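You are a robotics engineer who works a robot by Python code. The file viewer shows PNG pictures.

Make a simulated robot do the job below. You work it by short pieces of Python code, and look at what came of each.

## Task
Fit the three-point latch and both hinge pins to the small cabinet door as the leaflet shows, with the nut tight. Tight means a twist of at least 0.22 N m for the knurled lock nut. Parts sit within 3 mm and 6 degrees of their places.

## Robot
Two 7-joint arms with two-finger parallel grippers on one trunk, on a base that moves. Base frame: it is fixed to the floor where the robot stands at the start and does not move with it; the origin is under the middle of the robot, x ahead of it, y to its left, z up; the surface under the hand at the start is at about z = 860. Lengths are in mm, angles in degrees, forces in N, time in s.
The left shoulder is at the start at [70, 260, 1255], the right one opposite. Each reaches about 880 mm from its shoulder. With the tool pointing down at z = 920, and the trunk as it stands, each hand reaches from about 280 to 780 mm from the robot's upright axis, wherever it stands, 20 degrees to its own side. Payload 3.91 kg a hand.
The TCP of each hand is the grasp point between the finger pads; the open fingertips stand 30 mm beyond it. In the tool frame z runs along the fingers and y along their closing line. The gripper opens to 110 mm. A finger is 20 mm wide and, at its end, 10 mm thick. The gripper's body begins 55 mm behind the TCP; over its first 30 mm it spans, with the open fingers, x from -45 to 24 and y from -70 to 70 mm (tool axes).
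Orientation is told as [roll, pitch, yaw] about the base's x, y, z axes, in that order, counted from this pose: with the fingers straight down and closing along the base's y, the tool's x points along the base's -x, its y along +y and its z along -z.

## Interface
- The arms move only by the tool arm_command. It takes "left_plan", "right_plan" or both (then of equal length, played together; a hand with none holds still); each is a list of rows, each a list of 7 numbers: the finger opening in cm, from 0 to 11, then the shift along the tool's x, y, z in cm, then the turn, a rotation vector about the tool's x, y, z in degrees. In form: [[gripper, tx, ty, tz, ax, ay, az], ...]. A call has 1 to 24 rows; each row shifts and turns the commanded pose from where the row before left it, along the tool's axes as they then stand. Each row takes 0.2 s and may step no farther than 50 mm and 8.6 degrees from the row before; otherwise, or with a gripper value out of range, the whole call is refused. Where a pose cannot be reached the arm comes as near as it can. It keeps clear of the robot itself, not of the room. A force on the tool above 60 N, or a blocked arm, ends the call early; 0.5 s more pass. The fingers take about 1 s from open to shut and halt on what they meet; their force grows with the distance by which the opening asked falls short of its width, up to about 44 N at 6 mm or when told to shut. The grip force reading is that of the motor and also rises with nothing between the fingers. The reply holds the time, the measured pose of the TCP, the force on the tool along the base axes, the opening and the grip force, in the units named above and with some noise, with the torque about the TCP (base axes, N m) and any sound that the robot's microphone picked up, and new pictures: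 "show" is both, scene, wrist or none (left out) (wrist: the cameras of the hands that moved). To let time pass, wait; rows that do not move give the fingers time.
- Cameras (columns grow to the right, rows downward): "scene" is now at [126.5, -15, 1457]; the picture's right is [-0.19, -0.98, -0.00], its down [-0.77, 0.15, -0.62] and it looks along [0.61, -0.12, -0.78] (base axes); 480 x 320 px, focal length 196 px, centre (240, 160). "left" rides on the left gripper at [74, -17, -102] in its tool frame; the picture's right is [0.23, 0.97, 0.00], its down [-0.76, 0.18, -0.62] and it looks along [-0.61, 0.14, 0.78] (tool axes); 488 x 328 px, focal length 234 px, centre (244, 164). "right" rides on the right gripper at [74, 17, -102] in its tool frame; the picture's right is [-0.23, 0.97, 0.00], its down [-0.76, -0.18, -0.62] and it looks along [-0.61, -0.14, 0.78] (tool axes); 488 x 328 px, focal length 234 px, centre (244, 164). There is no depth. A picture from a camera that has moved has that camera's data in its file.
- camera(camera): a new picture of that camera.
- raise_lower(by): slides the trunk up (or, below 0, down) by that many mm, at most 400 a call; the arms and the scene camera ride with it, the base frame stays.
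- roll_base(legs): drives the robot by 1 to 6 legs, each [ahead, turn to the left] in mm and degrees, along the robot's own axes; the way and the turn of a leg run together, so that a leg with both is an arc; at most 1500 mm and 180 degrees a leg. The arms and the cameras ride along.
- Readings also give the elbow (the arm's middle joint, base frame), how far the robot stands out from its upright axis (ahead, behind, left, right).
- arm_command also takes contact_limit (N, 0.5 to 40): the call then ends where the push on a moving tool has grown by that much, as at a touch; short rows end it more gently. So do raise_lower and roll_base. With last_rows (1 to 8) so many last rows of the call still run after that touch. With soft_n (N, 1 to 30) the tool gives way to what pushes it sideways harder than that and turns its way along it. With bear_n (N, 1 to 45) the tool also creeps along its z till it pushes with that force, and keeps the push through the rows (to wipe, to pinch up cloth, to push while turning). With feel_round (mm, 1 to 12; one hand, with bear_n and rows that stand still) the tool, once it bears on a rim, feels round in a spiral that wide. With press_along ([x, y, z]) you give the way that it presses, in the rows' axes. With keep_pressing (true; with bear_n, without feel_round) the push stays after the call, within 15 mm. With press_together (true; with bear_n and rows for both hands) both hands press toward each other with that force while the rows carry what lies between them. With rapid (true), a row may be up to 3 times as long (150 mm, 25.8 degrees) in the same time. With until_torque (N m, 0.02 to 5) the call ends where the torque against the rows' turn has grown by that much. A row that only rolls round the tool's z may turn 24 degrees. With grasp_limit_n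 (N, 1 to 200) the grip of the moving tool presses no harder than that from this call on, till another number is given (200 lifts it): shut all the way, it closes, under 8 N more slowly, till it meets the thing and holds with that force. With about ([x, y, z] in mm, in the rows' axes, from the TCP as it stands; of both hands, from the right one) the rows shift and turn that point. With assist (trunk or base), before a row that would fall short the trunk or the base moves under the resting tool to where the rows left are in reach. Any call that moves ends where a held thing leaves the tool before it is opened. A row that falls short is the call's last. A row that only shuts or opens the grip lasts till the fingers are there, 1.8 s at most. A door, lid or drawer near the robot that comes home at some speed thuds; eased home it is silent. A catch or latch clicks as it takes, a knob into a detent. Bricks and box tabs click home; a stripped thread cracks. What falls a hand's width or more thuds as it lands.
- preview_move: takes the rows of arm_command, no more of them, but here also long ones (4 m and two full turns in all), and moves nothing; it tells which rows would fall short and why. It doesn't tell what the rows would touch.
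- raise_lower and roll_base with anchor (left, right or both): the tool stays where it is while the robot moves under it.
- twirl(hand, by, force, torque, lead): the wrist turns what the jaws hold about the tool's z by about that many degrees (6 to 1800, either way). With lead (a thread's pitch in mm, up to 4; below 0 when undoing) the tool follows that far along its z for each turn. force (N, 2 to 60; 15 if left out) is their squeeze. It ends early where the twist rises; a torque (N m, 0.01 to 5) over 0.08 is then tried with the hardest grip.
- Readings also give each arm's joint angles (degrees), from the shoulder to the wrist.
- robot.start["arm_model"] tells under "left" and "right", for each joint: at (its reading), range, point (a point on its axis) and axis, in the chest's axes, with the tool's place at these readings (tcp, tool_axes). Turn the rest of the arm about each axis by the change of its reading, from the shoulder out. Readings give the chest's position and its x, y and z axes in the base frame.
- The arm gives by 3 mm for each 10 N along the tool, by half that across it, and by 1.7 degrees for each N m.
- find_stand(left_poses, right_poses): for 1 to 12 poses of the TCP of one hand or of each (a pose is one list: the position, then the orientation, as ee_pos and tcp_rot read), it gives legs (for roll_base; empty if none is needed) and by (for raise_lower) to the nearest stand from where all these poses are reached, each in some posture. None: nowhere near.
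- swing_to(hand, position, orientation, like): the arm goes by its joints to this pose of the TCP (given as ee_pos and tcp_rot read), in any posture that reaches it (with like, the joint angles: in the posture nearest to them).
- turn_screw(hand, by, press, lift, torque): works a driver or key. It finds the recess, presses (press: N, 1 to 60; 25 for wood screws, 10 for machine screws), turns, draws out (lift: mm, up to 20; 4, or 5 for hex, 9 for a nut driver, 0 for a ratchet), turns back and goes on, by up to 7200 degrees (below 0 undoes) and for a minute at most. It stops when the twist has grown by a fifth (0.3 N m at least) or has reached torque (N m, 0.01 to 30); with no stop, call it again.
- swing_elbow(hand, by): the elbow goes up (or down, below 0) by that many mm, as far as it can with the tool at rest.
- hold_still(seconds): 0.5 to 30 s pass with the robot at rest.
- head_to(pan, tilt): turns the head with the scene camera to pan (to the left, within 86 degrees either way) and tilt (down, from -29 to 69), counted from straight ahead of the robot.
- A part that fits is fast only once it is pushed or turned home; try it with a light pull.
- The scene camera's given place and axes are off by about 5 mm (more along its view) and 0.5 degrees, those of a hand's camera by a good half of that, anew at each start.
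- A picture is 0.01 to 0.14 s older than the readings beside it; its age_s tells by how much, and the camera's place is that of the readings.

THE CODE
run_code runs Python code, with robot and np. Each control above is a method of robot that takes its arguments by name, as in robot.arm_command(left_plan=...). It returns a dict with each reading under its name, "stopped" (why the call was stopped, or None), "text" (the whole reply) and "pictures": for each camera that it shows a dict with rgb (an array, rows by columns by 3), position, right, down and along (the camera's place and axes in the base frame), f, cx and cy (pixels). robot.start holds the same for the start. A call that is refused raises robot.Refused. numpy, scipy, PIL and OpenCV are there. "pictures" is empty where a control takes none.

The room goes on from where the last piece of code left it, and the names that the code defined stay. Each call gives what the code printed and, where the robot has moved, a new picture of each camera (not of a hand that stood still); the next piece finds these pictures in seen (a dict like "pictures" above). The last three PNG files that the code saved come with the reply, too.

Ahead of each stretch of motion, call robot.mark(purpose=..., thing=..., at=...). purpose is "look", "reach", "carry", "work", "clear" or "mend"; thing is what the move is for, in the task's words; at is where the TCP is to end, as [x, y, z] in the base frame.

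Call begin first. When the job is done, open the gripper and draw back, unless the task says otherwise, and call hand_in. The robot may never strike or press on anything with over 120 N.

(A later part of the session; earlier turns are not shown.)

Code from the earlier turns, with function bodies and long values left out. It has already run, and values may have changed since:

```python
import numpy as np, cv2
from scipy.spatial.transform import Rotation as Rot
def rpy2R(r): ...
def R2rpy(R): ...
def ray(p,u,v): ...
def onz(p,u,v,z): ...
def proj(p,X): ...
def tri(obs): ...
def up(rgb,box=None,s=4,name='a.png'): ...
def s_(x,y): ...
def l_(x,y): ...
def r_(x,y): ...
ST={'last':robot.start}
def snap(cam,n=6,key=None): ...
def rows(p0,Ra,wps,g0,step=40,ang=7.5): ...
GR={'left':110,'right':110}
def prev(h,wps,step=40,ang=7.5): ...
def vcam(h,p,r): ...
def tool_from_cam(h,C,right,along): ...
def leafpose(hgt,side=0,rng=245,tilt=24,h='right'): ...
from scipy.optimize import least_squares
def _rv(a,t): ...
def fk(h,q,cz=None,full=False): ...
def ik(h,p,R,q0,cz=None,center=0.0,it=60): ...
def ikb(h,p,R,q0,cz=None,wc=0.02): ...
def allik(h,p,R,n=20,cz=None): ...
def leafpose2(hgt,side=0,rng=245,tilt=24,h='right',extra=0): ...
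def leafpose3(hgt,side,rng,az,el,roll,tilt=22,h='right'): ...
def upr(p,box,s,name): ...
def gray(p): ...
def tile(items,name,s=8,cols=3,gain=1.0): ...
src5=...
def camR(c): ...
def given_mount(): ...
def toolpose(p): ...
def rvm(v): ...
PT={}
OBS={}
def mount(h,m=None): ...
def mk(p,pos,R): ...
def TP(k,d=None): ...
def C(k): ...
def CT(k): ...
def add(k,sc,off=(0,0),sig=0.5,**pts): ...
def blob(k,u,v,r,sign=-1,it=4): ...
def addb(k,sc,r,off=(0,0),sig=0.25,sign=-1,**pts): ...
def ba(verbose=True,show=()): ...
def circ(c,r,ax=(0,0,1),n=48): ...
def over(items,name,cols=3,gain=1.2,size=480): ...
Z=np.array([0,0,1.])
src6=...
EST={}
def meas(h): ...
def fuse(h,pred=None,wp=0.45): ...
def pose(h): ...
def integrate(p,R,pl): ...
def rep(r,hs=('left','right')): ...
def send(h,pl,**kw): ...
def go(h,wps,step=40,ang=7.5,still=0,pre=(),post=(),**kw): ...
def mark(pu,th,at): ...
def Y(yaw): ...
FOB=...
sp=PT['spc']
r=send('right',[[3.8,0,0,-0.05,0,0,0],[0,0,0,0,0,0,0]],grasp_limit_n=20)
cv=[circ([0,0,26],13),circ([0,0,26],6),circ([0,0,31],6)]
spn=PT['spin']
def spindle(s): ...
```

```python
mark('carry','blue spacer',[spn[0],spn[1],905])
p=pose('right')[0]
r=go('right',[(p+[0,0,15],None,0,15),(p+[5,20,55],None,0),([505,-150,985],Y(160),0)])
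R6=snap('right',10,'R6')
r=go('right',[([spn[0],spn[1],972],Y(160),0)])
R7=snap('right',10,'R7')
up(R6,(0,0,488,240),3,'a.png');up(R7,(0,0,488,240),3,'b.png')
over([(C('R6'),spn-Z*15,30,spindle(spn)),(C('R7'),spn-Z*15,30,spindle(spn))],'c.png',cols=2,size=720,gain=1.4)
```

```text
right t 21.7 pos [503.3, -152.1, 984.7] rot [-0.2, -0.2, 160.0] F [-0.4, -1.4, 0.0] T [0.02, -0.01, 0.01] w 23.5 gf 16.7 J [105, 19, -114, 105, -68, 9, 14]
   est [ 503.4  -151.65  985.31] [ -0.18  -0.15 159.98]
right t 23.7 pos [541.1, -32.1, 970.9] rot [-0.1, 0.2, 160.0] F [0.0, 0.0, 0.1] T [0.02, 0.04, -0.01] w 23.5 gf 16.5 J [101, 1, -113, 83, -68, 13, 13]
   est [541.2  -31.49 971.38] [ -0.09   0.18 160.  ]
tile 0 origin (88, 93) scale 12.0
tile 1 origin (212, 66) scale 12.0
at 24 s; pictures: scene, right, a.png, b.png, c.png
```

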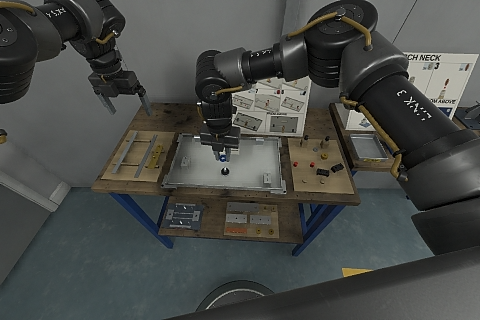

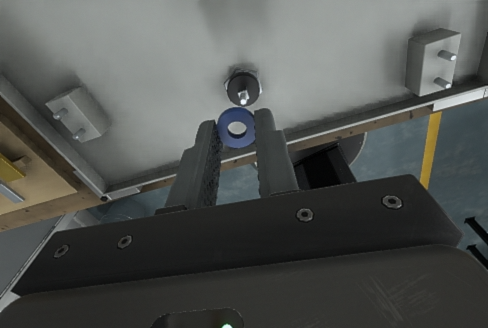

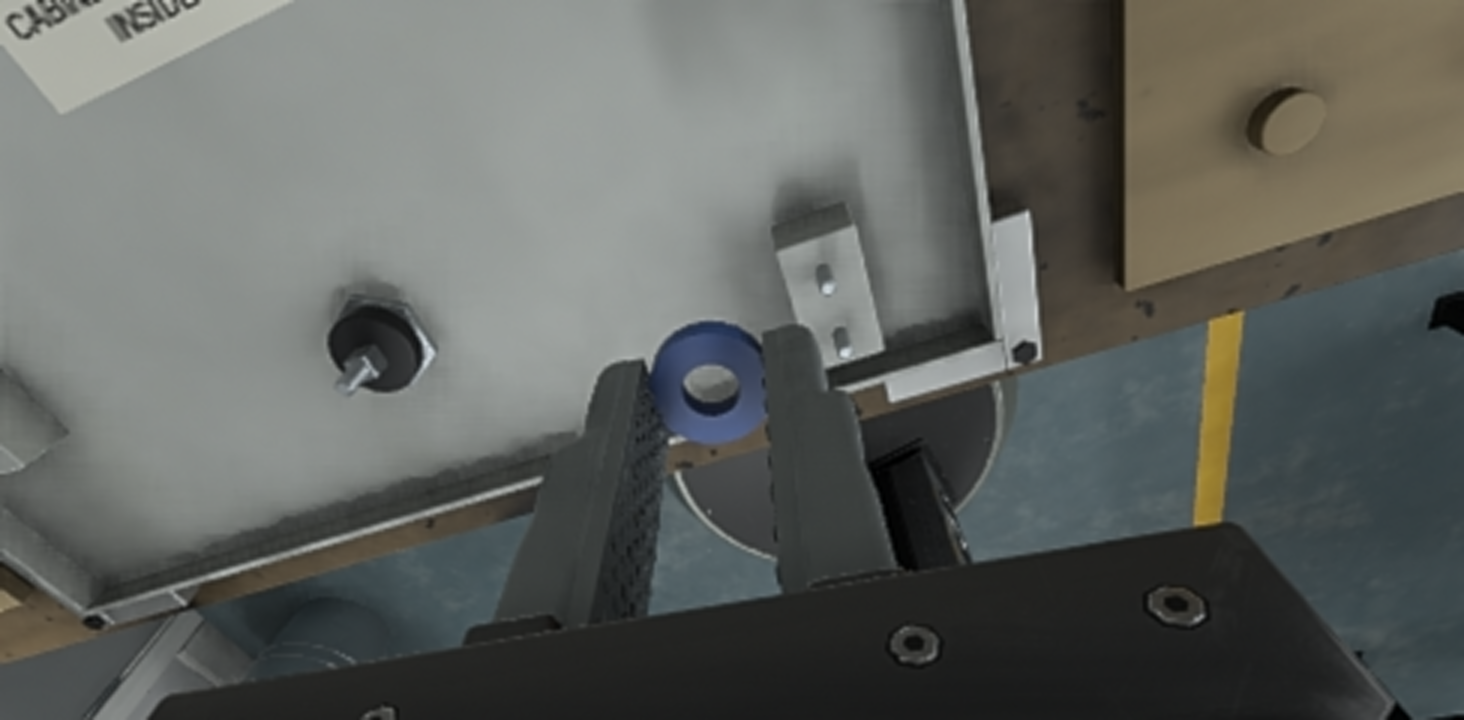

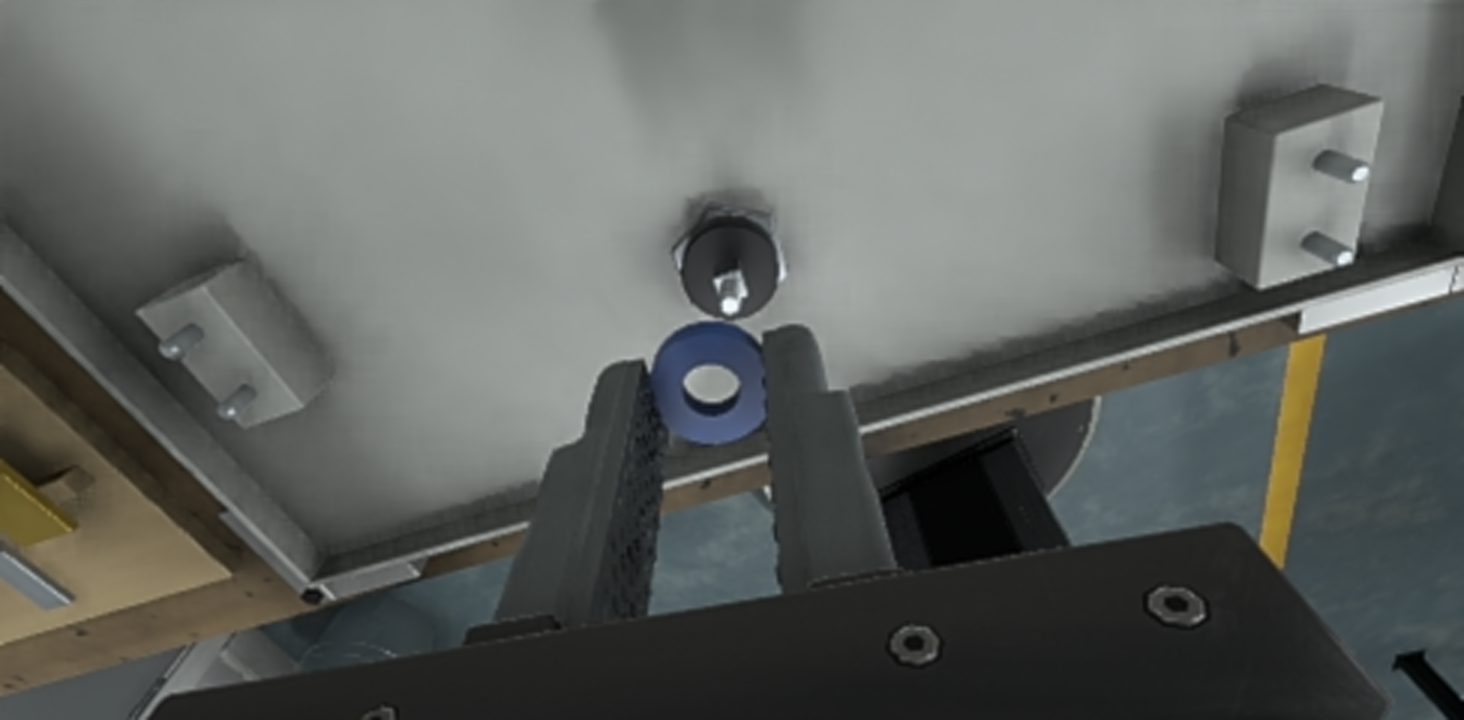

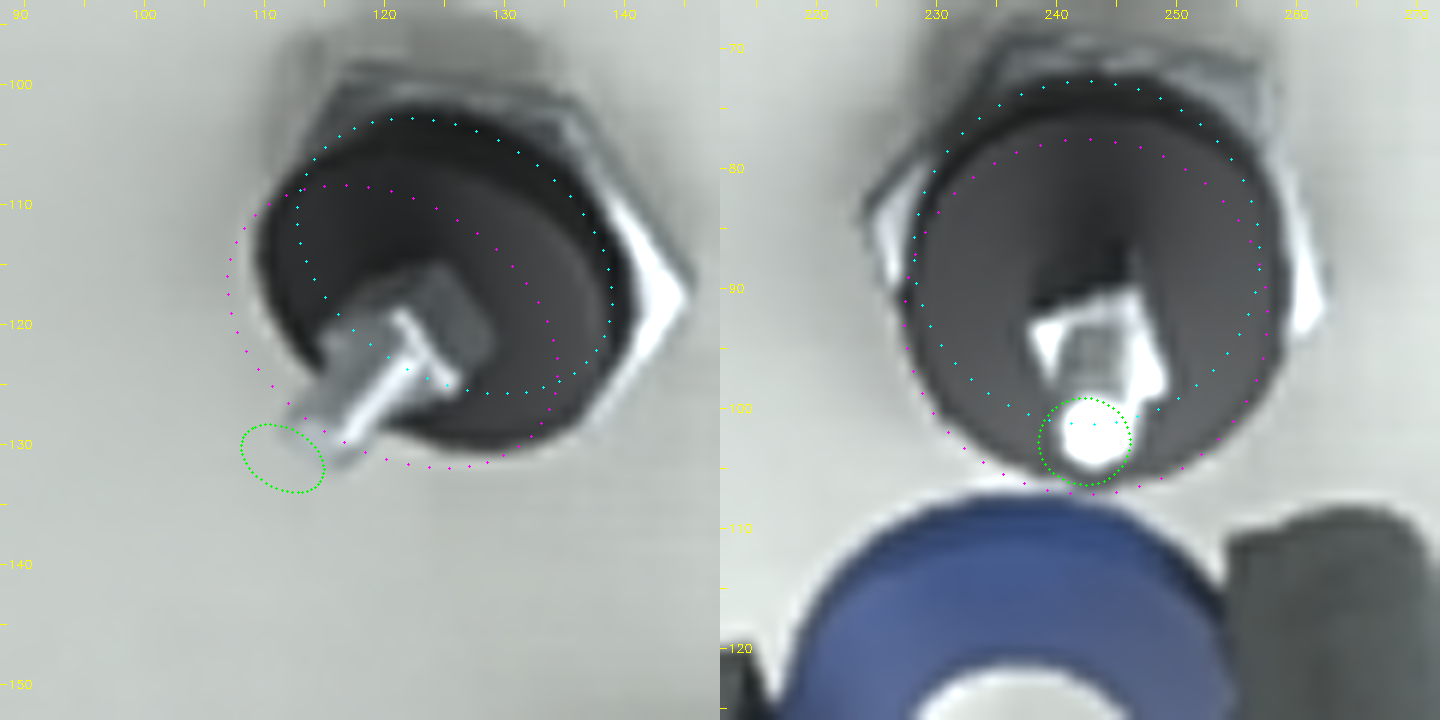

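```python
src5b=src5[src5.index('def ba('):].replace("        return np.concatenate(res)","        res.append([(X[names.index(n_)][2]-z_)/0.3 for n_,z_ in ZP.items() if n_ in names])\n        return np.concatenate(res)").replace("[.3,.3,.3,.07,.07,.07]","[.35,.35,.35,.07,.07,.07]")
open('h5b.py','w').write(src5b);exec(src5b)
ZP=dict(bNL=868,bNR=868,bFL=868,bFR=868,spc=873)
add('R6',12,(88,93),sig=.35,spin=(316,438),sq1=(398,309),sq2=(462,385),hex1=(687,297))
add('R7',12,(212,66),sig=.3,spin=(1094-720,432),sq1=(1138-720,287),sq2=(1168-720,390),hex1=(1326-720,310))
add('R6',3,sNR=(1024,350),sNL=(92,623),bNL=(1126,290),lab1=(64,114),pR1=(856,223),pR2=(885,349),pR3=(776,250),post1=(1293,122))
add('R7',3,sNL=(311,597),pR1=(1383,99),pR3=(1275,135),pR4=(1258,289),pL1=(136,313),pL2=(243,428),lbNR=(232,575),camNR=(77,527))
add('R3',3,post1=(335,471));add('R0',3,post1=(1156,145))
add('L1',4,(60,0),lbNR=(812,597),camNR=(793,513),pL2=(1050,521),pL1=(1103,420))
add('L0',3,lab1=(576,368),pR2=(423,41),pR4=(476,56),pR3=(455,152),pR1=(404,134))
addb('R6',3,3.2,sign=1,sig=.4,tR1=(826,288),tR2=(844,352))
addb('R7',3,3.6,sign=1,sig=.4,tR1=(1360,173),tR2=(1344,258))
add('R7',3,tL1=(169,351),tL2=(227,412))
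add('L1',4,(60,0),tL1=(1133,469),tL2=(1103,524))
OBS[('L0','spin')]=(233.8,99,.6);OBS[('L1','spin')]=(421.4,158.7,.5)
ba(show=('spin','sq1','sq2','hex1','tR1','tR2','tL1','tL2','pR1','pR2','pR3','pR4','pL1','pL2','lab1','sNL','sNR','sFL','sFR','camNR','lbNR','wash','nut','cap1','cap2','gA1','gB1'))
```

```text
left [-0.74  2.51  2.97 -0.23 -0.18  0.03] sd [0.37 0.37 0.39 0.11 0.1  0.09] at [ 72.58 -14.35 -99.1 ]
right [-1.71  3.65  3.08  0.44  0.04  0.06] sd [0.33 0.26 0.28 0.1  0.08 0.06] at [  71.27   20.49 -101.  ]
scene [-3.21  1.48  2.73  0.06 -0.1  -0.09] sd [3.65 3.44 1.92 0.27 0.26 0.16] at [-3.21  1.48  2.73]
L0 d [-0.08 -0.12  0.38 -0.   -0.01  0.  ] rms 4.71 {'lab1': [0.2, 23.9], 'pR1': [0.3, -1.6]}
L1 d [-0.01 -0.01 -0.06  0.   -0.01 -0.01] rms 0.29 {'camNR': [0.2, -0.9]}
R0 d [ 0.32 -0.17  0.16 -0.   -0.07 -0.08] rms 0.25 {}
R1 d [-0.2  -0.03 -0.13 -0.03  0.05  0.02] rms 0.18 {}
R2 d [-0.21 -0.15 -0.05 -0.01  0.02 -0.02] rms 0.15 {}
R3 d [ 0.6   0.02  0.18  0.02 -0.02 -0.  ] rms 0.23 {}
R4 d [-0.41  0.67  0.08  0.01 -0.01  0.07] rms 0.15 {}
R6 d [ 0.15  0.36  0.    0.02 -0.   -0.01] rms 0.32 {'bNL': [1.2, 0.1]}
R7 d [-0.06 -0.45  0.03 -0.04  0.01  0.02] rms 0.18 {}
S0 d [ 0.    0.02 -0.01  0.   -0.    0.  ] rms 0.24 {}
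finger res [[0.1, -0.1], [0.3, -0.1], [0.1, -0.0], [-0.3, -0.3], [0.4, -0.1], [0.4, -0.3], [-0.3, 0.2], [0.5, -0.1], [0.2, 0.3], [-0.1, -0.2], [-0.5, -0.1], [0.3, -0.0], [-0.2, 0.5]]
camNR [590.63 215.23 879.14] [0.66 0.84 1.  ]
cap1 [ 519.75 -293.31  879.33] [0.39 0.53 0.66]
cap2 [ 505.86 -352.69  880.17] [0.37 0.5  0.72]
gA1 [ 476.31 -445.97  883.13] [0.27 0.28 0.85]
gB1 [ 460.03 -384.37  883.39] [0.26 0.38 0.59]
hex1 [525.05 -46.36 863.44] [0.44 0.51 1.14]
lab1 [606.9  -85.38 949.74] [0.48 0.75 1.08]
lbNR [542.27 206.82 866.58] [0.71 0.9  1.04]
nut [ 531.44 -410.85  887.17] [0.47 0.4  1.16]
pL1 [624.29 111.34 883.55] [0.48 0.66 0.82]
pL2 [584.33 121.83 882.52] [0.53 0.72 0.89]
pR1 [ 492.14 -189.31  883.62] [0.63 0.55 1.17]
pR2 [ 452.61 -179.57  884.49] [0.57 0.51 1.21]
pR3 [ 497.27 -166.84  882.78] [0.43 0.41 0.91]
pR4 [ 454.55 -158.2   879.62] [0.57 0.55 1.06]
sFL [766.44 122.05 870.22] [1.98 1.81 2.09]
sFR [ 664.62 -279.89  872.13] [0.98 0.66 1.48]
sNL [518.46 183.99 871.37] [0.53 0.76 0.87]
sNR [ 418.65 -217.7   871.04] [0.44 0.48 0.67]
spin [537.76 -33.82 894.88] [0.33 0.41 0.73]
sq1 [540.35 -39.02 882.49] [0.38 0.52 1.02]
sq2 [532.6  -36.56 881.09] [0.4  0.53 1.04]
tL1 [611.75 102.43 895.76] [0.47 0.66 0.8 ]
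tL2 [591.12 107.67 895.33] [0.49 0.68 0.81]
tR1 [ 484.64 -175.6   897.01] [0.53 0.41 0.93]
tR2 [ 464.33 -170.64  896.95] [0.63 0.41 0.96]
wash [ 577.5  -399.62  870.7 ] [0.72 0.49 1.46]
at 24 s; pictures: none, as the robot has not moved
```

```python
del OBS[('L0','lab1')];del OBS[('L0','pR1')]
ba(False,show=('spin',))
src7='''
from scipy.ndimage import map_coordinates, gaussian_filter1d
def arc(c,r,a0=0,a1=360,n=None,ax=None):
    n=n or max(6,int(abs(a1-a0)/8));t=np.radians(np.linspace(a0,a1,n))
    A=np.eye(3) if ax is None else ax
    return np.array(c,float)+r*(np.outer(np.cos(t),A[:,0])+np.outer(np.sin(t),A[:,1]))
def seg(a,b,n=10,m=0.12):
    t=np.linspace(m,1-m,n)[:,None];return np.array(a,float)*(1-t)+np.array(b,float)*t
def edges(cam,curve,rad,pol=0,ch=None):
    uv=proj(cam,curve);tg=np.gradient(uv,axis=0);tg/=np.linalg.norm(tg,axis=1)[:,None]+1e-9;nr=np.stack([tg[:,1],-tg[:,0]],1)
    s=np.arange(-rad-1,rad+1.01,0.1);Q=uv[:,None]+nr[:,None]*s[None,:,None]
    img=np.asarray(cam['rgb'],np.float32)
    if ch is not None: img=(img@np.array(ch,np.float32))[...,None]
    V=np.stack([map_coordinates(img[...,c],[Q[...,1]-.5,Q[...,0]-.5],order=1,mode='nearest') for c in range(img.shape[2])],-1)
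    G=gaussian_filter1d(V,5,axis=1,order=1,mode='nearest')*10
    g=np.linalg.norm(G,axis=2) if not pol else np.clip(G.mean(2)*pol,0,None)
    g[:,np.abs(s)>rad]=0;j=g.argmax(1);st=g.max(1)
    ok=(np.abs(s[j])<rad-.15)&(st>2.5)&(uv[:,0]>2)&(uv[:,1]>2)&(uv[:,0]<img.shape[1]-2)&(uv[:,1]<img.shape[0]-2)
    return uv+nr*s[j][:,None],nr,ok
def efit(model,x0,rads=(2.5,1.5,1.2),prior=None,quiet=False,ch=None):
    x=np.array(x0,float);x0=x.copy()
    for rad in rads:
        E=[edges(m[0],m[1],rad,m[2] if len(m)>2 else 0,ch) for m in model(x)]
        def f(x):
            r=[((proj(m[0],m[1])-e_[0])*e_[1]).sum(1)[e_[2]]/0.5 for m,e_ in zip(model(x),E)]
            if prior is not None: r.append((x-x0)/np.array(prior)*1.0)
            return np.concatenate(r)
        s=least_squares(f,x,loss='soft_l1',f_scale=0.7);x=s.x
    ne=sum(e_[2].sum() for e_ in E)
    if not quiet: print('fit',x,'n',ne,'of',sum(len(e_[2]) for e_ in E),'rms px',round(float(np.sqrt(np.mean(s.fun[:ne]**2))*.5),2),'sd',np.sqrt(np.diag(np.linalg.pinv(s.jac.T@s.jac))))
    return x
def az(cam,c): d=cam['position']-np.array(c,float);return np.degrees(np.arctan2(d[1],d[0]))
def showfit(ms,name,hw=30,cols=2,size=700,gain=1.4):
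    cams=[]
    for m in ms:
        if not any(m[0] is c for c in cams): cams.append(m[0])
    over([(c,np.vstack([m[1] for m in ms if m[0] is c]).mean(0),hw,[m[1] for m in ms if m[0] is c]) for c in cams],name,cols=min(cols,len(cams)),size=size,gain=gain)
'''
open('h7.py','w').write(src7);exec(src7)
c6,c7,ct=C('R6'),C('R7'),CT('R7')
def boss(x):
    c=[x[0],x[1],x[2]];o=[]
    for cam in (c6,c7):
        a=az(cam,c);o+=[(cam,arc(c,x[3],a+95,a+265)),(cam,arc([x[0],x[1],x[4]],x[3],a-75,a+75)),(cam,arc(c,x[3],a-50,a+50))]
    return o
xb=efit(boss,[537.8,-33.8,872,14,865])
def spc(x): return [(ct,arc([x[0],x[1],x[2]],x[3],-75,75)),(ct,arc([x[0],x[1],x[2]],x[3],120,240)),(ct,arc([x[0],x[1],x[2]+x[4]],x[3],120,240)),(ct,arc([x[0],x[1],x[2]],13,140,225)),(ct,arc([x[0],x[1],x[2]+x[4]],13,-55,45))]
xs=efit(spc,[0.7,0,26.5,6,5])
showfit(boss(xb)+spc(xs),'a.png',cols=3,size=480,hw=24)
for k in ('sNL','sNR','sFL','sFR'): print(k,PT[k])
print(np.degrees(np.arctan2(*(PT['sNL']-PT['sNR'])[:2])),np.degrees(np.arctan2(*(PT['sFL']-PT['sFR'])[:2])),np.degrees(np.arctan2(*(PT['sFR']-PT['sNR'])[[1,0]])))
```

```text
left [-0.77  2.52  3.07 -0.23 -0.19  0.02] sd [0.37 0.37 0.39 0.11 0.1  0.09] at [ 72.55 -14.34 -99.01]
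right [-1.72  3.73  3.06  0.44  0.01  0.06] sd [0.33 0.26 0.28 0.1  0.08 0.06] at [  71.26   20.58 -101.02]
scene [-3.15  1.29  2.7   0.05 -0.1  -0.09] sd [3.65 3.43 1.92 0.27 0.26 0.16] at [-3.15  1.29  2.7 ]
L1 d [-0.01 -0.01 -0.07  0.   -0.01 -0.01] rms 0.29 {'camNR': [0.2, -1.0]}
R6 d [ 0.19  0.23  0.23  0.02 -0.01 -0.01] rms 0.27 {'bNL': [1.1, 0.0]}
spin [537.79 -33.65 894.85] [0.33 0.4  0.73]
fit [537.53 -33.59 872.25  14.04 863.63] n 92 of 102 rms px 0.34 sd [0.12 0.18 0.35 0.09 0.51]
fit [ 0.81 -0.24 26.51  6.06  5.35] n 69 of 70 rms px 0.2 sd [0.56 0.19 0.98 0.09 0.3 ]
tile 0 origin (103, 92) scale 10.0
tile 1 origin (220, 63) scale 10.0
tile 2 origin (213, 106) scale 10.0
sNL [518.59 184.03 871.53]
sNR [ 418.68 -217.81  871.16]
sFL [766.6  122.01 870.06]
sFR [ 664.63 -279.95  872.15]
13.961307748728974 14.234766309824382 -14.178235299901505
at 24 s; pictures: a.png
```

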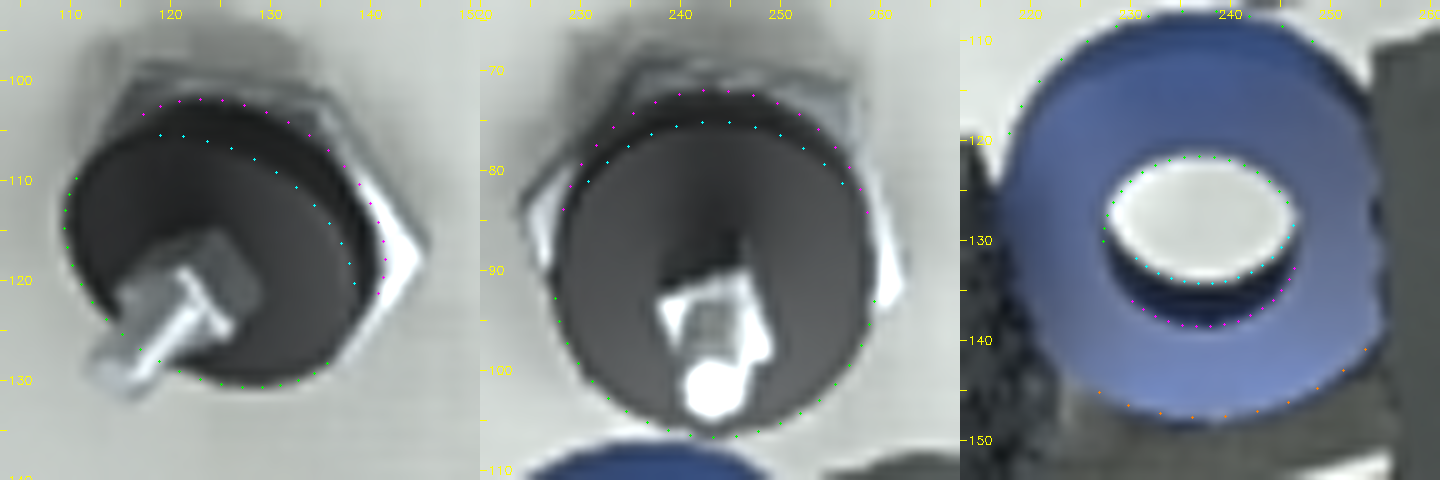

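```python
TH=14.1;U=np.array([np.sin(np.radians(TH)),np.cos(np.radians(TH)),0]);V=np.array([U[1],-U[0],0]);YD=180-TH
SP=np.array([537.6,-33.6,0])
def tcp_for(X,off,r): return np.array(X,float)-(rpy2R(r) if np.ndim(r)==1 else r)@np.array(off,float)
off=[0.8,-0.24,31.5]
mark('carry','blue spacer',tcp_for(SP+872.3*Z,off,Y(160)))
r=go('right',[(tcp_for(SP+910*Z,off,Y(160)),Y(160),0,16),(tcp_for(SP+898*Z,off,Y(160)),Y(160),0,6)])
r=go('right',[(tcp_for(SP+896*Z,off,Y(160)),Y(160),0,3),(tcp_for(SP+888*Z,off,Y(160)),Y(160),0,3)],contact_limit=3)
R8=snap('right',8,'R8');ct=CT('R8')
T,R=TP('R8');tip=R.T@(SP+894.9*Z-T);print(tip)
over([(ct,[0,0,26],24,[arc(tip,2.5),arc([.8,-.24,tip[2]],2.5),arc([.8,-.24,26.5],6)]),(ct,[0,0,26],24,[])],'a.png',cols=2,size=700)
```

```text
right t 25.6 pos [535.7, -34.0, 929.6] rot [-0.1, 0.2, 160.0] F [0.1, 0.2, -0.7] T [-0.02, 0.0, 0.01] w 23.5 gf 16.9 J [97, 0, -116, 82, -65, 10, 13]
   est [536.04 -33.86 929.12] [ -0.05   0.1  160.03]
right t 27.1 pos [535.6, -34.3, 919.8] rot [0.4, 0.3, 160.0] F [-0.4, 0.0, 0.7] T [-0.03, 0.0, 0.0] w 23.5 gf 16.6 J [96, 0, -117, 81, -65, 10, 12]
   est [535.81 -34.1  920.11] [  0.43   0.29 159.98]
[ 1.38 -1.27 25.21]
tile 0 origin (214, 108) scale 14.583
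tile 1 origin (214, 108) scale 14.583
at 27 s; pictures: scene, right, a.png
```

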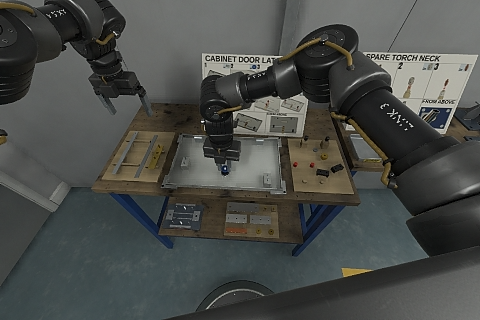

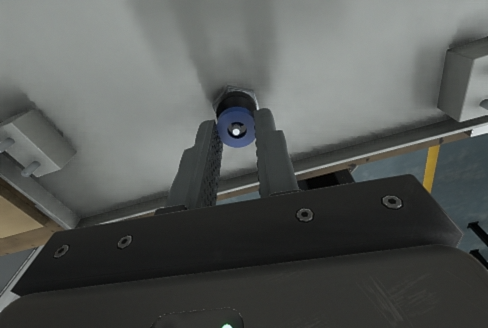

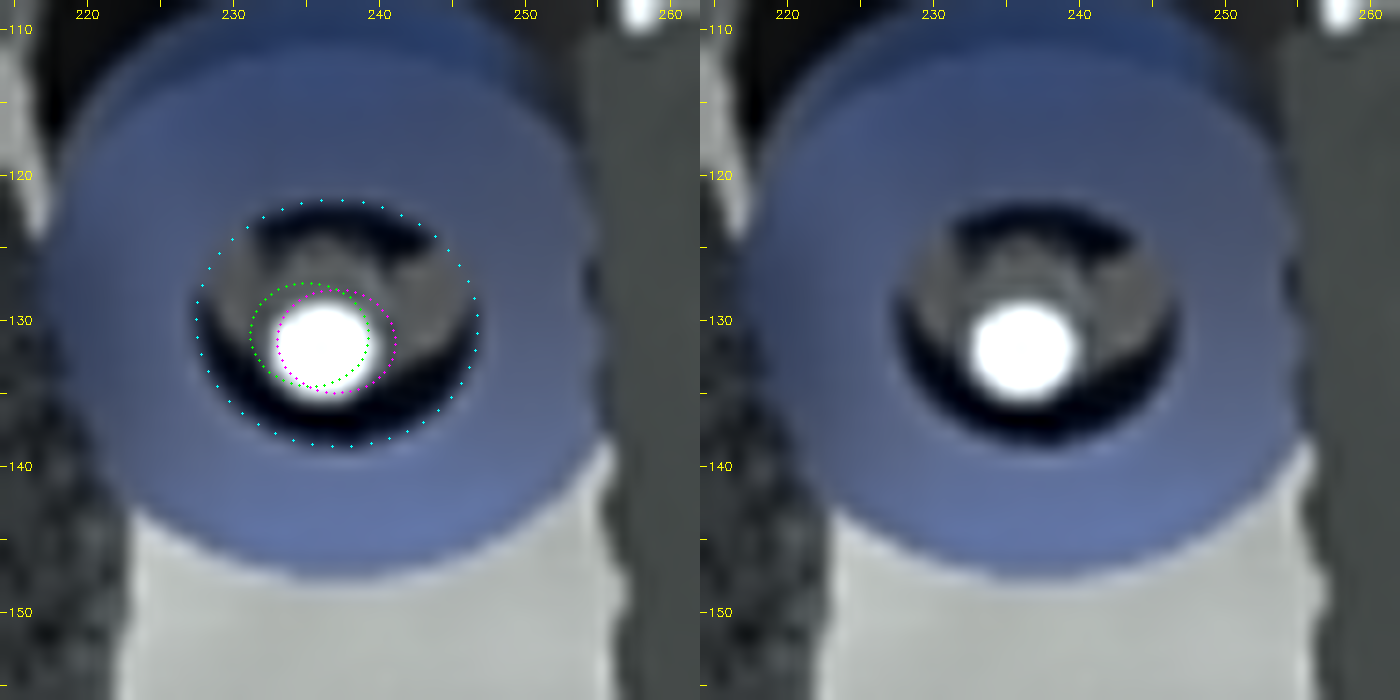

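```python
addb('R8',1,5,sign=1,spin=(236.2,132))
tip=onz(ct,*OBS[('R8','spin')][:2],25.2);print(tip)
d=(tip[:2]-[.8,-.24])/10
r=send('right',[[0,d[0],d[1],.3,0,0,0]]+[[0,0,0,.15,0,0,0]]*11,contact_limit=4)
R9=snap('right',8,'R9');over([(CT('R9'),[0,0,26],30,[])],'a.png',cols=1,size=700)
```

```text
[ 0.59 -0.83 25.2 ]
right t 29.5 pos [537.9, -33.7, 906.9] rot [0.4, 0.2, 160.0] F [1.6, 0.5, 0.1] T [0.01, -0.01, -0.01] w 23.5 gf 16.8 J [94, -1, -117, 80, -64, 9, 12]
  STOP: stopped in row 10 (right hand): the force on the tool changed by as much as was asked; the commanded pose now lies on the row's line, as far along as the tool got {'stopped in row 10 (right hand)': "the force on the tool changed by as much as was asked; the commanded pose now lies on the row's line, as far along as the tool got"}
   est [537.   -33.57 906.96] [  0.39   0.22 160.03]
tile 0 origin (208, 102) scale 11.667
at 30 s; pictures: scene, right, a.png
```

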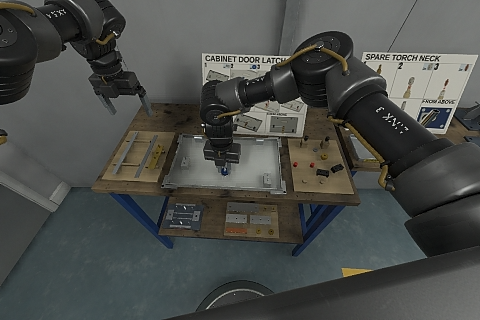

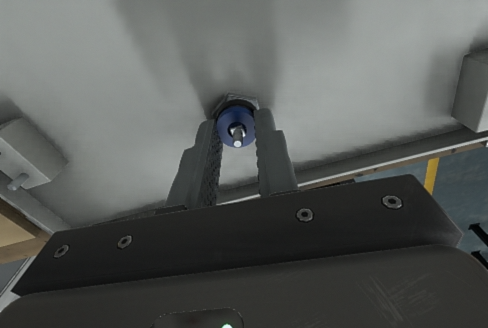

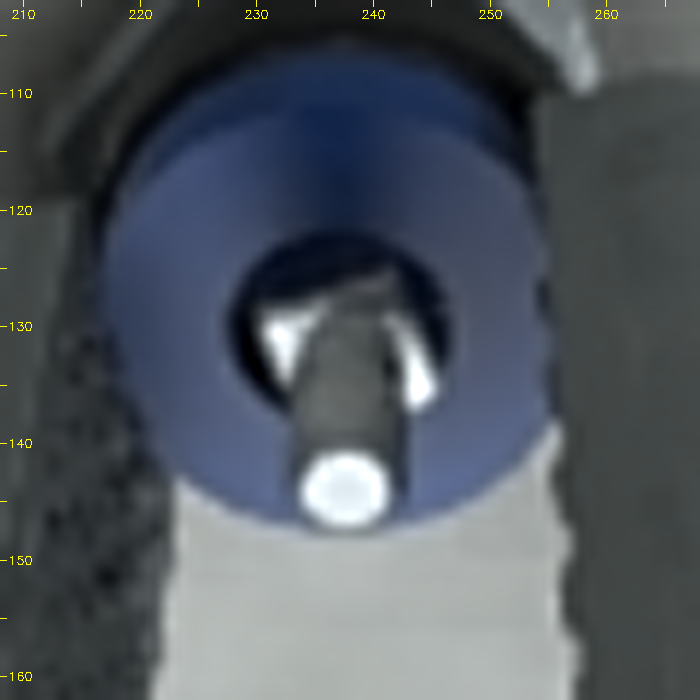

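```python
r=send('right',[[0,0,0,.1,0,0,0]]*6,contact_limit=6)
R10=snap('right',8,'R10');over([(CT('R10'),[0,0,26],30,[])],'a.png',cols=1,size=700)
```

```text
right t 31.1 pos [538.1, -33.6, 906.9] rot [0.4, 0.3, 160.0] F [1.8, 0.3, 0.8] T [0.0, -0.03, -0.02] w 23.5 gf 16.5 J [94, -1, -117, 80, -64, 9, 12]
  STOP: stopped in row 5 (right hand): the force on the tool changed by as much as was asked; the commanded pose now lies on the row's line, as far along as the tool got {'stopped in row 5 (right hand)': "the force on the tool changed by as much as was asked; the commanded pose now lies on the row's line, as far along as the tool got"}
   est [537.16 -33.49 906.97] [  0.39   0.29 160.02]
tile 0 origin (208, 102) scale 11.667
at 31 s; pictures: scene, a.png
```

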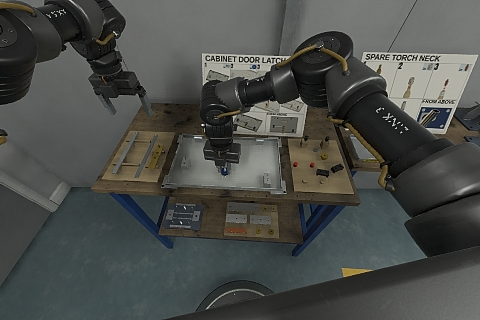

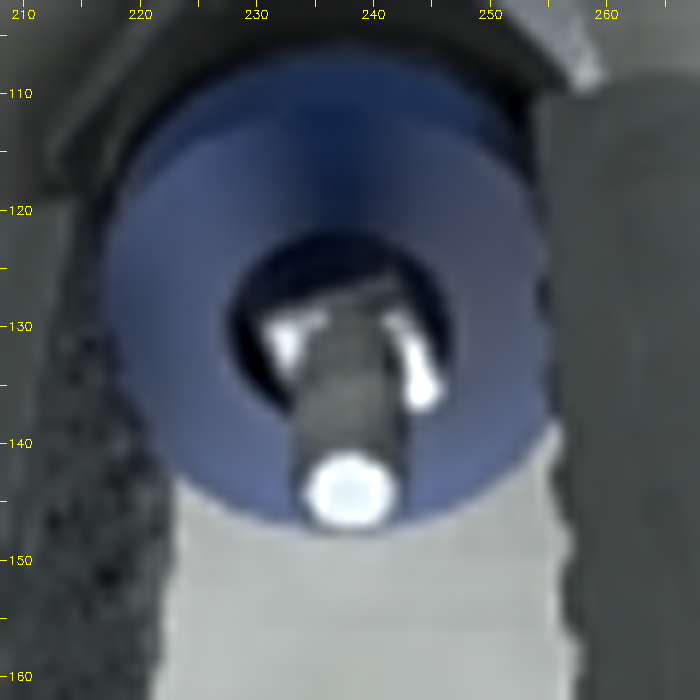

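```python
mark('clear','blue spacer',pose('right')[0]+[0,0,50])
r=send('right',[[3.4,0,0,0,0,0,0]])
R11=snap('right',10,'R11');ct=CT('R11')
xs2=efit(spc,xs)
c11=C('R11')
over([(ct,[0,0,26],30,[m[1] for m in spc(xs)]),(c11,SP+880*Z,30,[arc(SP+872.25*Z,14),arc(SP+863.6*Z,14),arc(SP+894.9*Z,2.2),PT['sq1'],PT['sq2'],PT['hex1']])],'a.png',cols=2,size=700,gain=1.8)
```

```text
right t 31.6 pos [537.5, -33.4, 906.8] rot [0.5, -0.3, 160.1] F [0.0, 0.1, 0.9] T [-0.01, -0.03, 0.0] w 34.8 gf 0.1 J [94, -1, -117, 80, -64, 9, 11]
  STOP: None {'left_mean force': [-0.18, 0.0, -0.08], 'right_mean force': [0.16, 0.08, 0.3]}
   est [537.38 -33.16 906.6 ] [  0.51  -0.33 160.04]
fit [ 0.91 -0.39 27.44  6.15  6.45] n 57 of 70 rms px 0.39 sd [0.8  0.26 1.38 0.13 0.56]
tile 0 origin (208, 102) scale 11.667
tile 1 origin (208, 101) scale 11.667
at 32 s; pictures: scene, right, a.png
```

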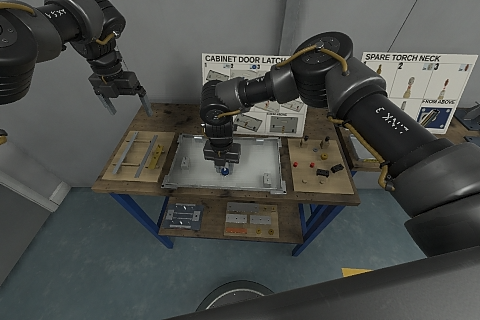

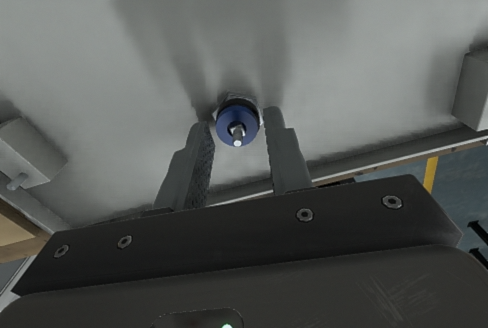

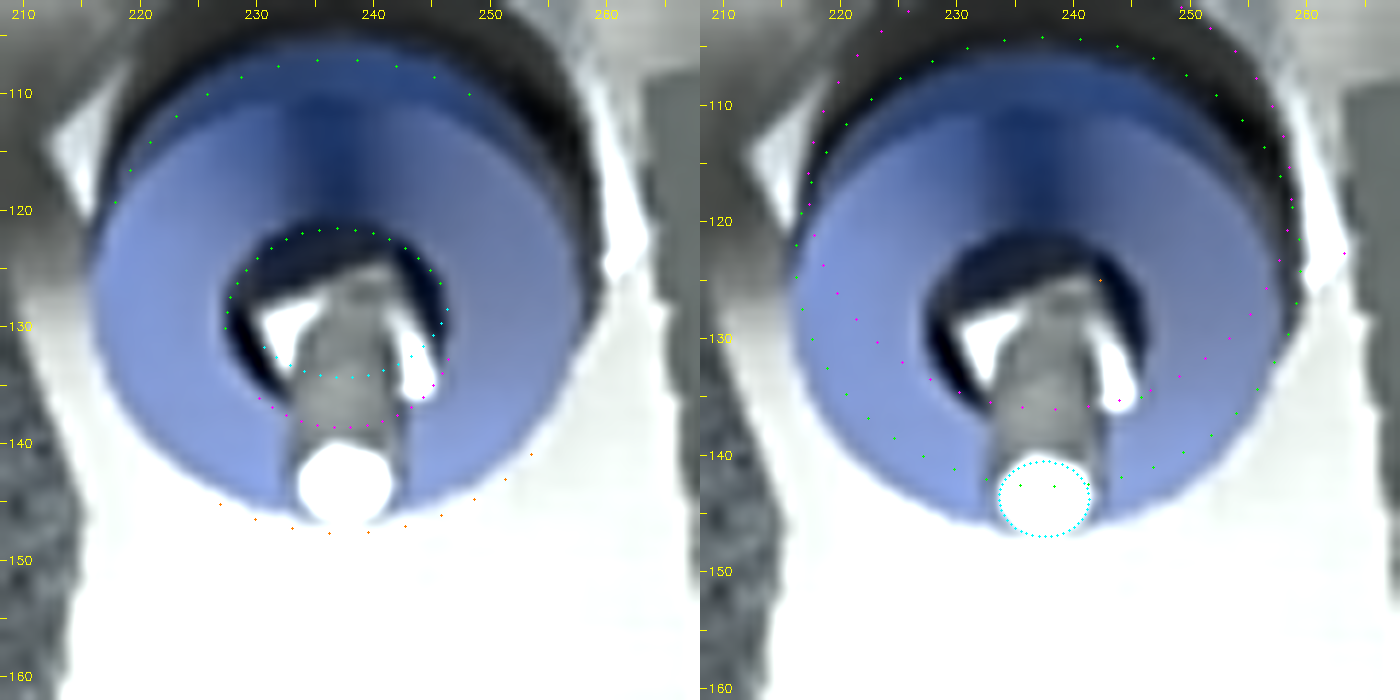

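```python
ZP['spc']=874;ZP['lbNR']=868
add('R11',11.667,(208,102),sig=.3,spin=(344,483),sq1=(389,258),sq2=(440,397),hex1=(652,243))
ba(False,show=('spin','sq1','sq2','hex1','camNR','tR1','tL1','wash','nut'))
def uv_(X): X=np.array(X);return np.array([(X-SP)@U,(X-SP)@V,X[2]])
def W(u,v,z): return SP+u*U+v*V+z*Z
c=C('L1')
for n_,(x,y,z) in dict(c1=(811,164,880),c2=(888,179,880),c3=(793,513,880),c4=(728,499,880),hole=(816,300,880),sF=(843,207,880),sN=(793,383,880),rB1=(608,543,885),rB2=(646,548,885),rB3=(698,0,885),rB4=(752,0,885),rA1=(391,506,885),rA2=(434,512,885),rA3=(384,0,885),rA4=(443,0,885)).items():
    X=onz(c,60+x/4,y/4,z);print(n_,X,uv_(X))
pin1=tri([(C('R2'),140+322/7,1082/7),(C('R1'),361/3,30/3),(C('L0'),38/3,303/3),(C('R0'),1032/3,516/3)]);pin2=tri([(C('R2'),140+124/7,590/7),(C('R1'),70/3,8/3),(C('R0'),880/3,516/3)])
print(pin1,pin2)
for k in ('wash','nut','cap1','cap2','gA1','gA2','gB1','gB2','tR1','tR2','tL1','tL2'): print(k,uv_(PT[k]))
print(uv_(pin1[0]),uv_(pin2[0]))
for x,y in [(228,430),(287,601),(68,462),(392,940),(260,955),(430,1055)]: print(uv_(onz(C('R2'),140+x/7,y/7,898)))
for x,y in [(275,380),(420,858),(298,868)]: print(uv_(onz(C('R2'),140+x/7,y/7,868)))
```

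```text
left [-0.66  2.44  3.07 -0.27 -0.16  0.02] sd [0.37 0.36 0.39 0.11 0.1  0.09] at [ 72.66 -14.42 -99.  ]
right [-1.22  3.78  3.14  0.36  0.01  0.05] sd [0.32 0.25 0.28 0.1  0.08 0.06] at [  71.46   20.61 -100.98]
scene [-3.24  1.13  2.5   0.06 -0.09 -0.1 ] sd [3.65 3.42 1.91 0.26 0.26 0.16] at [-3.24  1.13  2.5 ]
L1 d [-0.04 -0.09 -0.03 -0.01  0.   -0.  ] rms 0.3 {'camNR': [0.2, -0.9]}
R6 d [ 0.14  0.24  0.28  0.02 -0.   -0.  ] rms 0.3 {'bNL': [1.1, -0.0]}
camNR [590.72 215.1  879.78] [0.64 0.83 0.9 ]
hex1 [525.09 -46.49 864.04] [0.42 0.37 0.96]
nut [ 531.46 -410.98  887.52] [0.47 0.4  1.16]
spin [537.78 -33.85 895.23] [0.31 0.31 0.63]
sq1 [540.43 -38.45 881.56] [0.37 0.4  0.91]
sq2 [532.55 -36.36 881.74] [0.41 0.39 0.9 ]
tL1 [611.78 102.41 896.15] [0.44 0.64 0.73]
tR1 [ 484.36 -175.63  896.46] [0.53 0.38 0.9 ]
wash [ 577.48 -399.76  871.16] [0.72 0.49 1.45]
c1 [704.72 211.05 880.  ] [277.99 102.48 880.  ]
c2 [700.09 188.51 880.  ] [255.01 103.48 880.  ]
c3 [589.3  215.37 880.  ] [254.07 -10.51 880.  ]
c4 [595.81 238.99 880.  ] [278.55  -9.95 880.  ]
hole [665.94 208.71 880.  ] [266.28  65.45 880.  ]
sF [692.9  201.33 880.  ] [265.68  93.39 880.  ]
sN [638.92 215.75 880.  ] [266.52  37.53 880.  ]
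rB1 [581.55 283.79 885.  ] [318.53 -34.7  885.  ]
rB2 [578.97 269.96 885.  ] [304.49 -33.83 885.  ]
rB3 [744.95 241.35 885.  ] [317.18 134.13 885.  ]
rB4 [744.53 227.38 885.  ] [303.53 137.12 885.  ]
rA1 [599.33 359.87 885.  ] [396.66 -35.98 885.  ]
rA2 [596.43 345.   885.  ] [381.53 -35.17 885.  ]
rA3 [747.43 322.63 885.  ] [396.62 116.72 885.  ]
rA4 [746.96 307.35 885.  ] [381.69 119.99 885.  ]
(array([ 607.35, -361.88,  919.07]), [0.34, 1.03, 0.68, 0.85]) (array([ 588.38, -439.63,  919.18]), [0.8, 0.36, 0.47])
wash [-345.41  127.88  871.16]
nut [-367.5    85.98  887.52]
cap1 [-256.2    46.05  879.38]
cap2 [-317.16   47.04  880.15]
gA1 [-414.95   41.12  883.38]
gA2 [-396.39   31.54  883.78]
gB1 [-359.19   10.33  883.62]
gB2 [-338.32   14.48  883.14]
tR1 [-150.73  -17.03  896.46]
tR2 [-150.87  -38.01  896.43]
tL1 [149.98  38.82 896.15]
tL2 [150.04  17.55 895.75]
[-301.4   147.62  919.07] [-381.42  148.17  919.18]
[-393.17  135.82  898.  ]
[-369.64  135.39  898.  ]
[-392.6   158.76  898.  ]
[-312.93  136.32  898.  ]
[-313.51  158.73  898.  ]
[-289.62  136.29  898.  ]
[-392.51  136.35  868.  ]
[-311.94  136.52  868.  ]
[-313.38  158.78  868.  ]
at 32 s; pictures: none, as the robot has not moved
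```

```python
src8='''
def rows_n(h,wps,step,ang):
    p,R=pose(h);return rows(p,R,wps,GR[h],step,ang)
def go2(lw,rw,step=40,ang=7.5,ldelay=0,rdelay=0,check=False,**kw):
    pl={'left':rows_n('left',lw,step,ang),'right':rows_n('right',rw,step,ang)}
    pl['left']=[[GR['left']/10,0,0,0,0,0,0]]*ldelay+pl['left'];pl['right']=[[GR['right']/10,0,0,0,0,0,0]]*rdelay+pl['right']
    N=max(map(len,pl.values()))
    for h in pl: pl[h]=pl[h]+[[pl[h][-1][0],0,0,0,0,0,0]]*(N-len(pl[h]))
    t=robot.preview_move(left_plan=pl['left'],right_plan=pl['right'])['text'];print(N,t)
    if check or 'every row' not in t: return None
    r=robot.arm_command(left_plan=pl['left'],right_plan=pl['right'],**kw);rep(r)
    for h in pl:
        GR[h]=pl[h][-1][0]*10;fuse(h,None if r['stopped'] else integrate(*pose(h),pl[h]),0.15);print('   est',h,EST[h][0],R2rpy(EST[h][1]))
    return r
def rep(r,hs=('left','right')):
    ST['last']=r
    if isinstance(hs,str): hs=[hs]
    for h in hs:
        print(h,'t',r['t'],'pos',r[h+'_ee_pos'],'rot',r[h+'_tcp_rot'],'F',r[h+'_wrist_force'],'T',r[h+'_torque'],'w',r[h+'_grip_width'],'gf',r[h+'_grasp_force'],'J',[round(x) for x in r[h+'_joint angles']])
    known=set(robot.start.keys())
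    ex={k:v for k,v in r.items() if k not in known and 'joints allow' not in k and not k.startswith('stopped in')}
    if r['stopped'] or ex: print('  NOTE:',r['stopped'],ex)
    return r
'''
open('h8.py','w').write(src8);exec(src8)
SP=np.array([537.7,-33.7,0])
wa=PT['wash'];pr=pose('right')[0]
mark('reach','latch cam',W(266.3,43.4,903))
r=go2([(W(266.3,43.4,955),Y(YD),36,12)],[(pr+[0,0,30],None,34,30),(pr+[3,-30,65],None,34),([wa[0],wa[1],975],Y(68),28)],ang=8.3)
L2=snap('left',10,'L2');R12=snap('right',10,'R12')
up(L2,(0,0,488,240),3,'a.png');up(R12,(0,0,488,240),3,'b.png')
```

```text
15 every row is in reach
left t 35.4 pos [645.1, 213.8, 956.2] rot [-0.2, -0.1, 165.7] F [-0.4, -0.3, -0.6] T [0.0, -0.02, 0.01] w 35.7 gf 0.0 J [98, 14, -120, 63, -68, 20, -54]
right t 35.4 pos [574.4, -401.1, 973.6] rot [-0.1, 0.0, 67.8] F [0.9, 0.4, 0.1] T [0.01, -0.01, -0.03] w 27.5 gf 0.1 J [102, 42, -118, 82, -72, 12, 62]
   est left [645.07 213.93 956.11] [ -0.11  -0.08 165.67]
   est right [ 574.24 -400.46  973.48] [-0.16 -0.1  67.81]
at 35 s; pictures: scene, right, left, a.png, b.png
```

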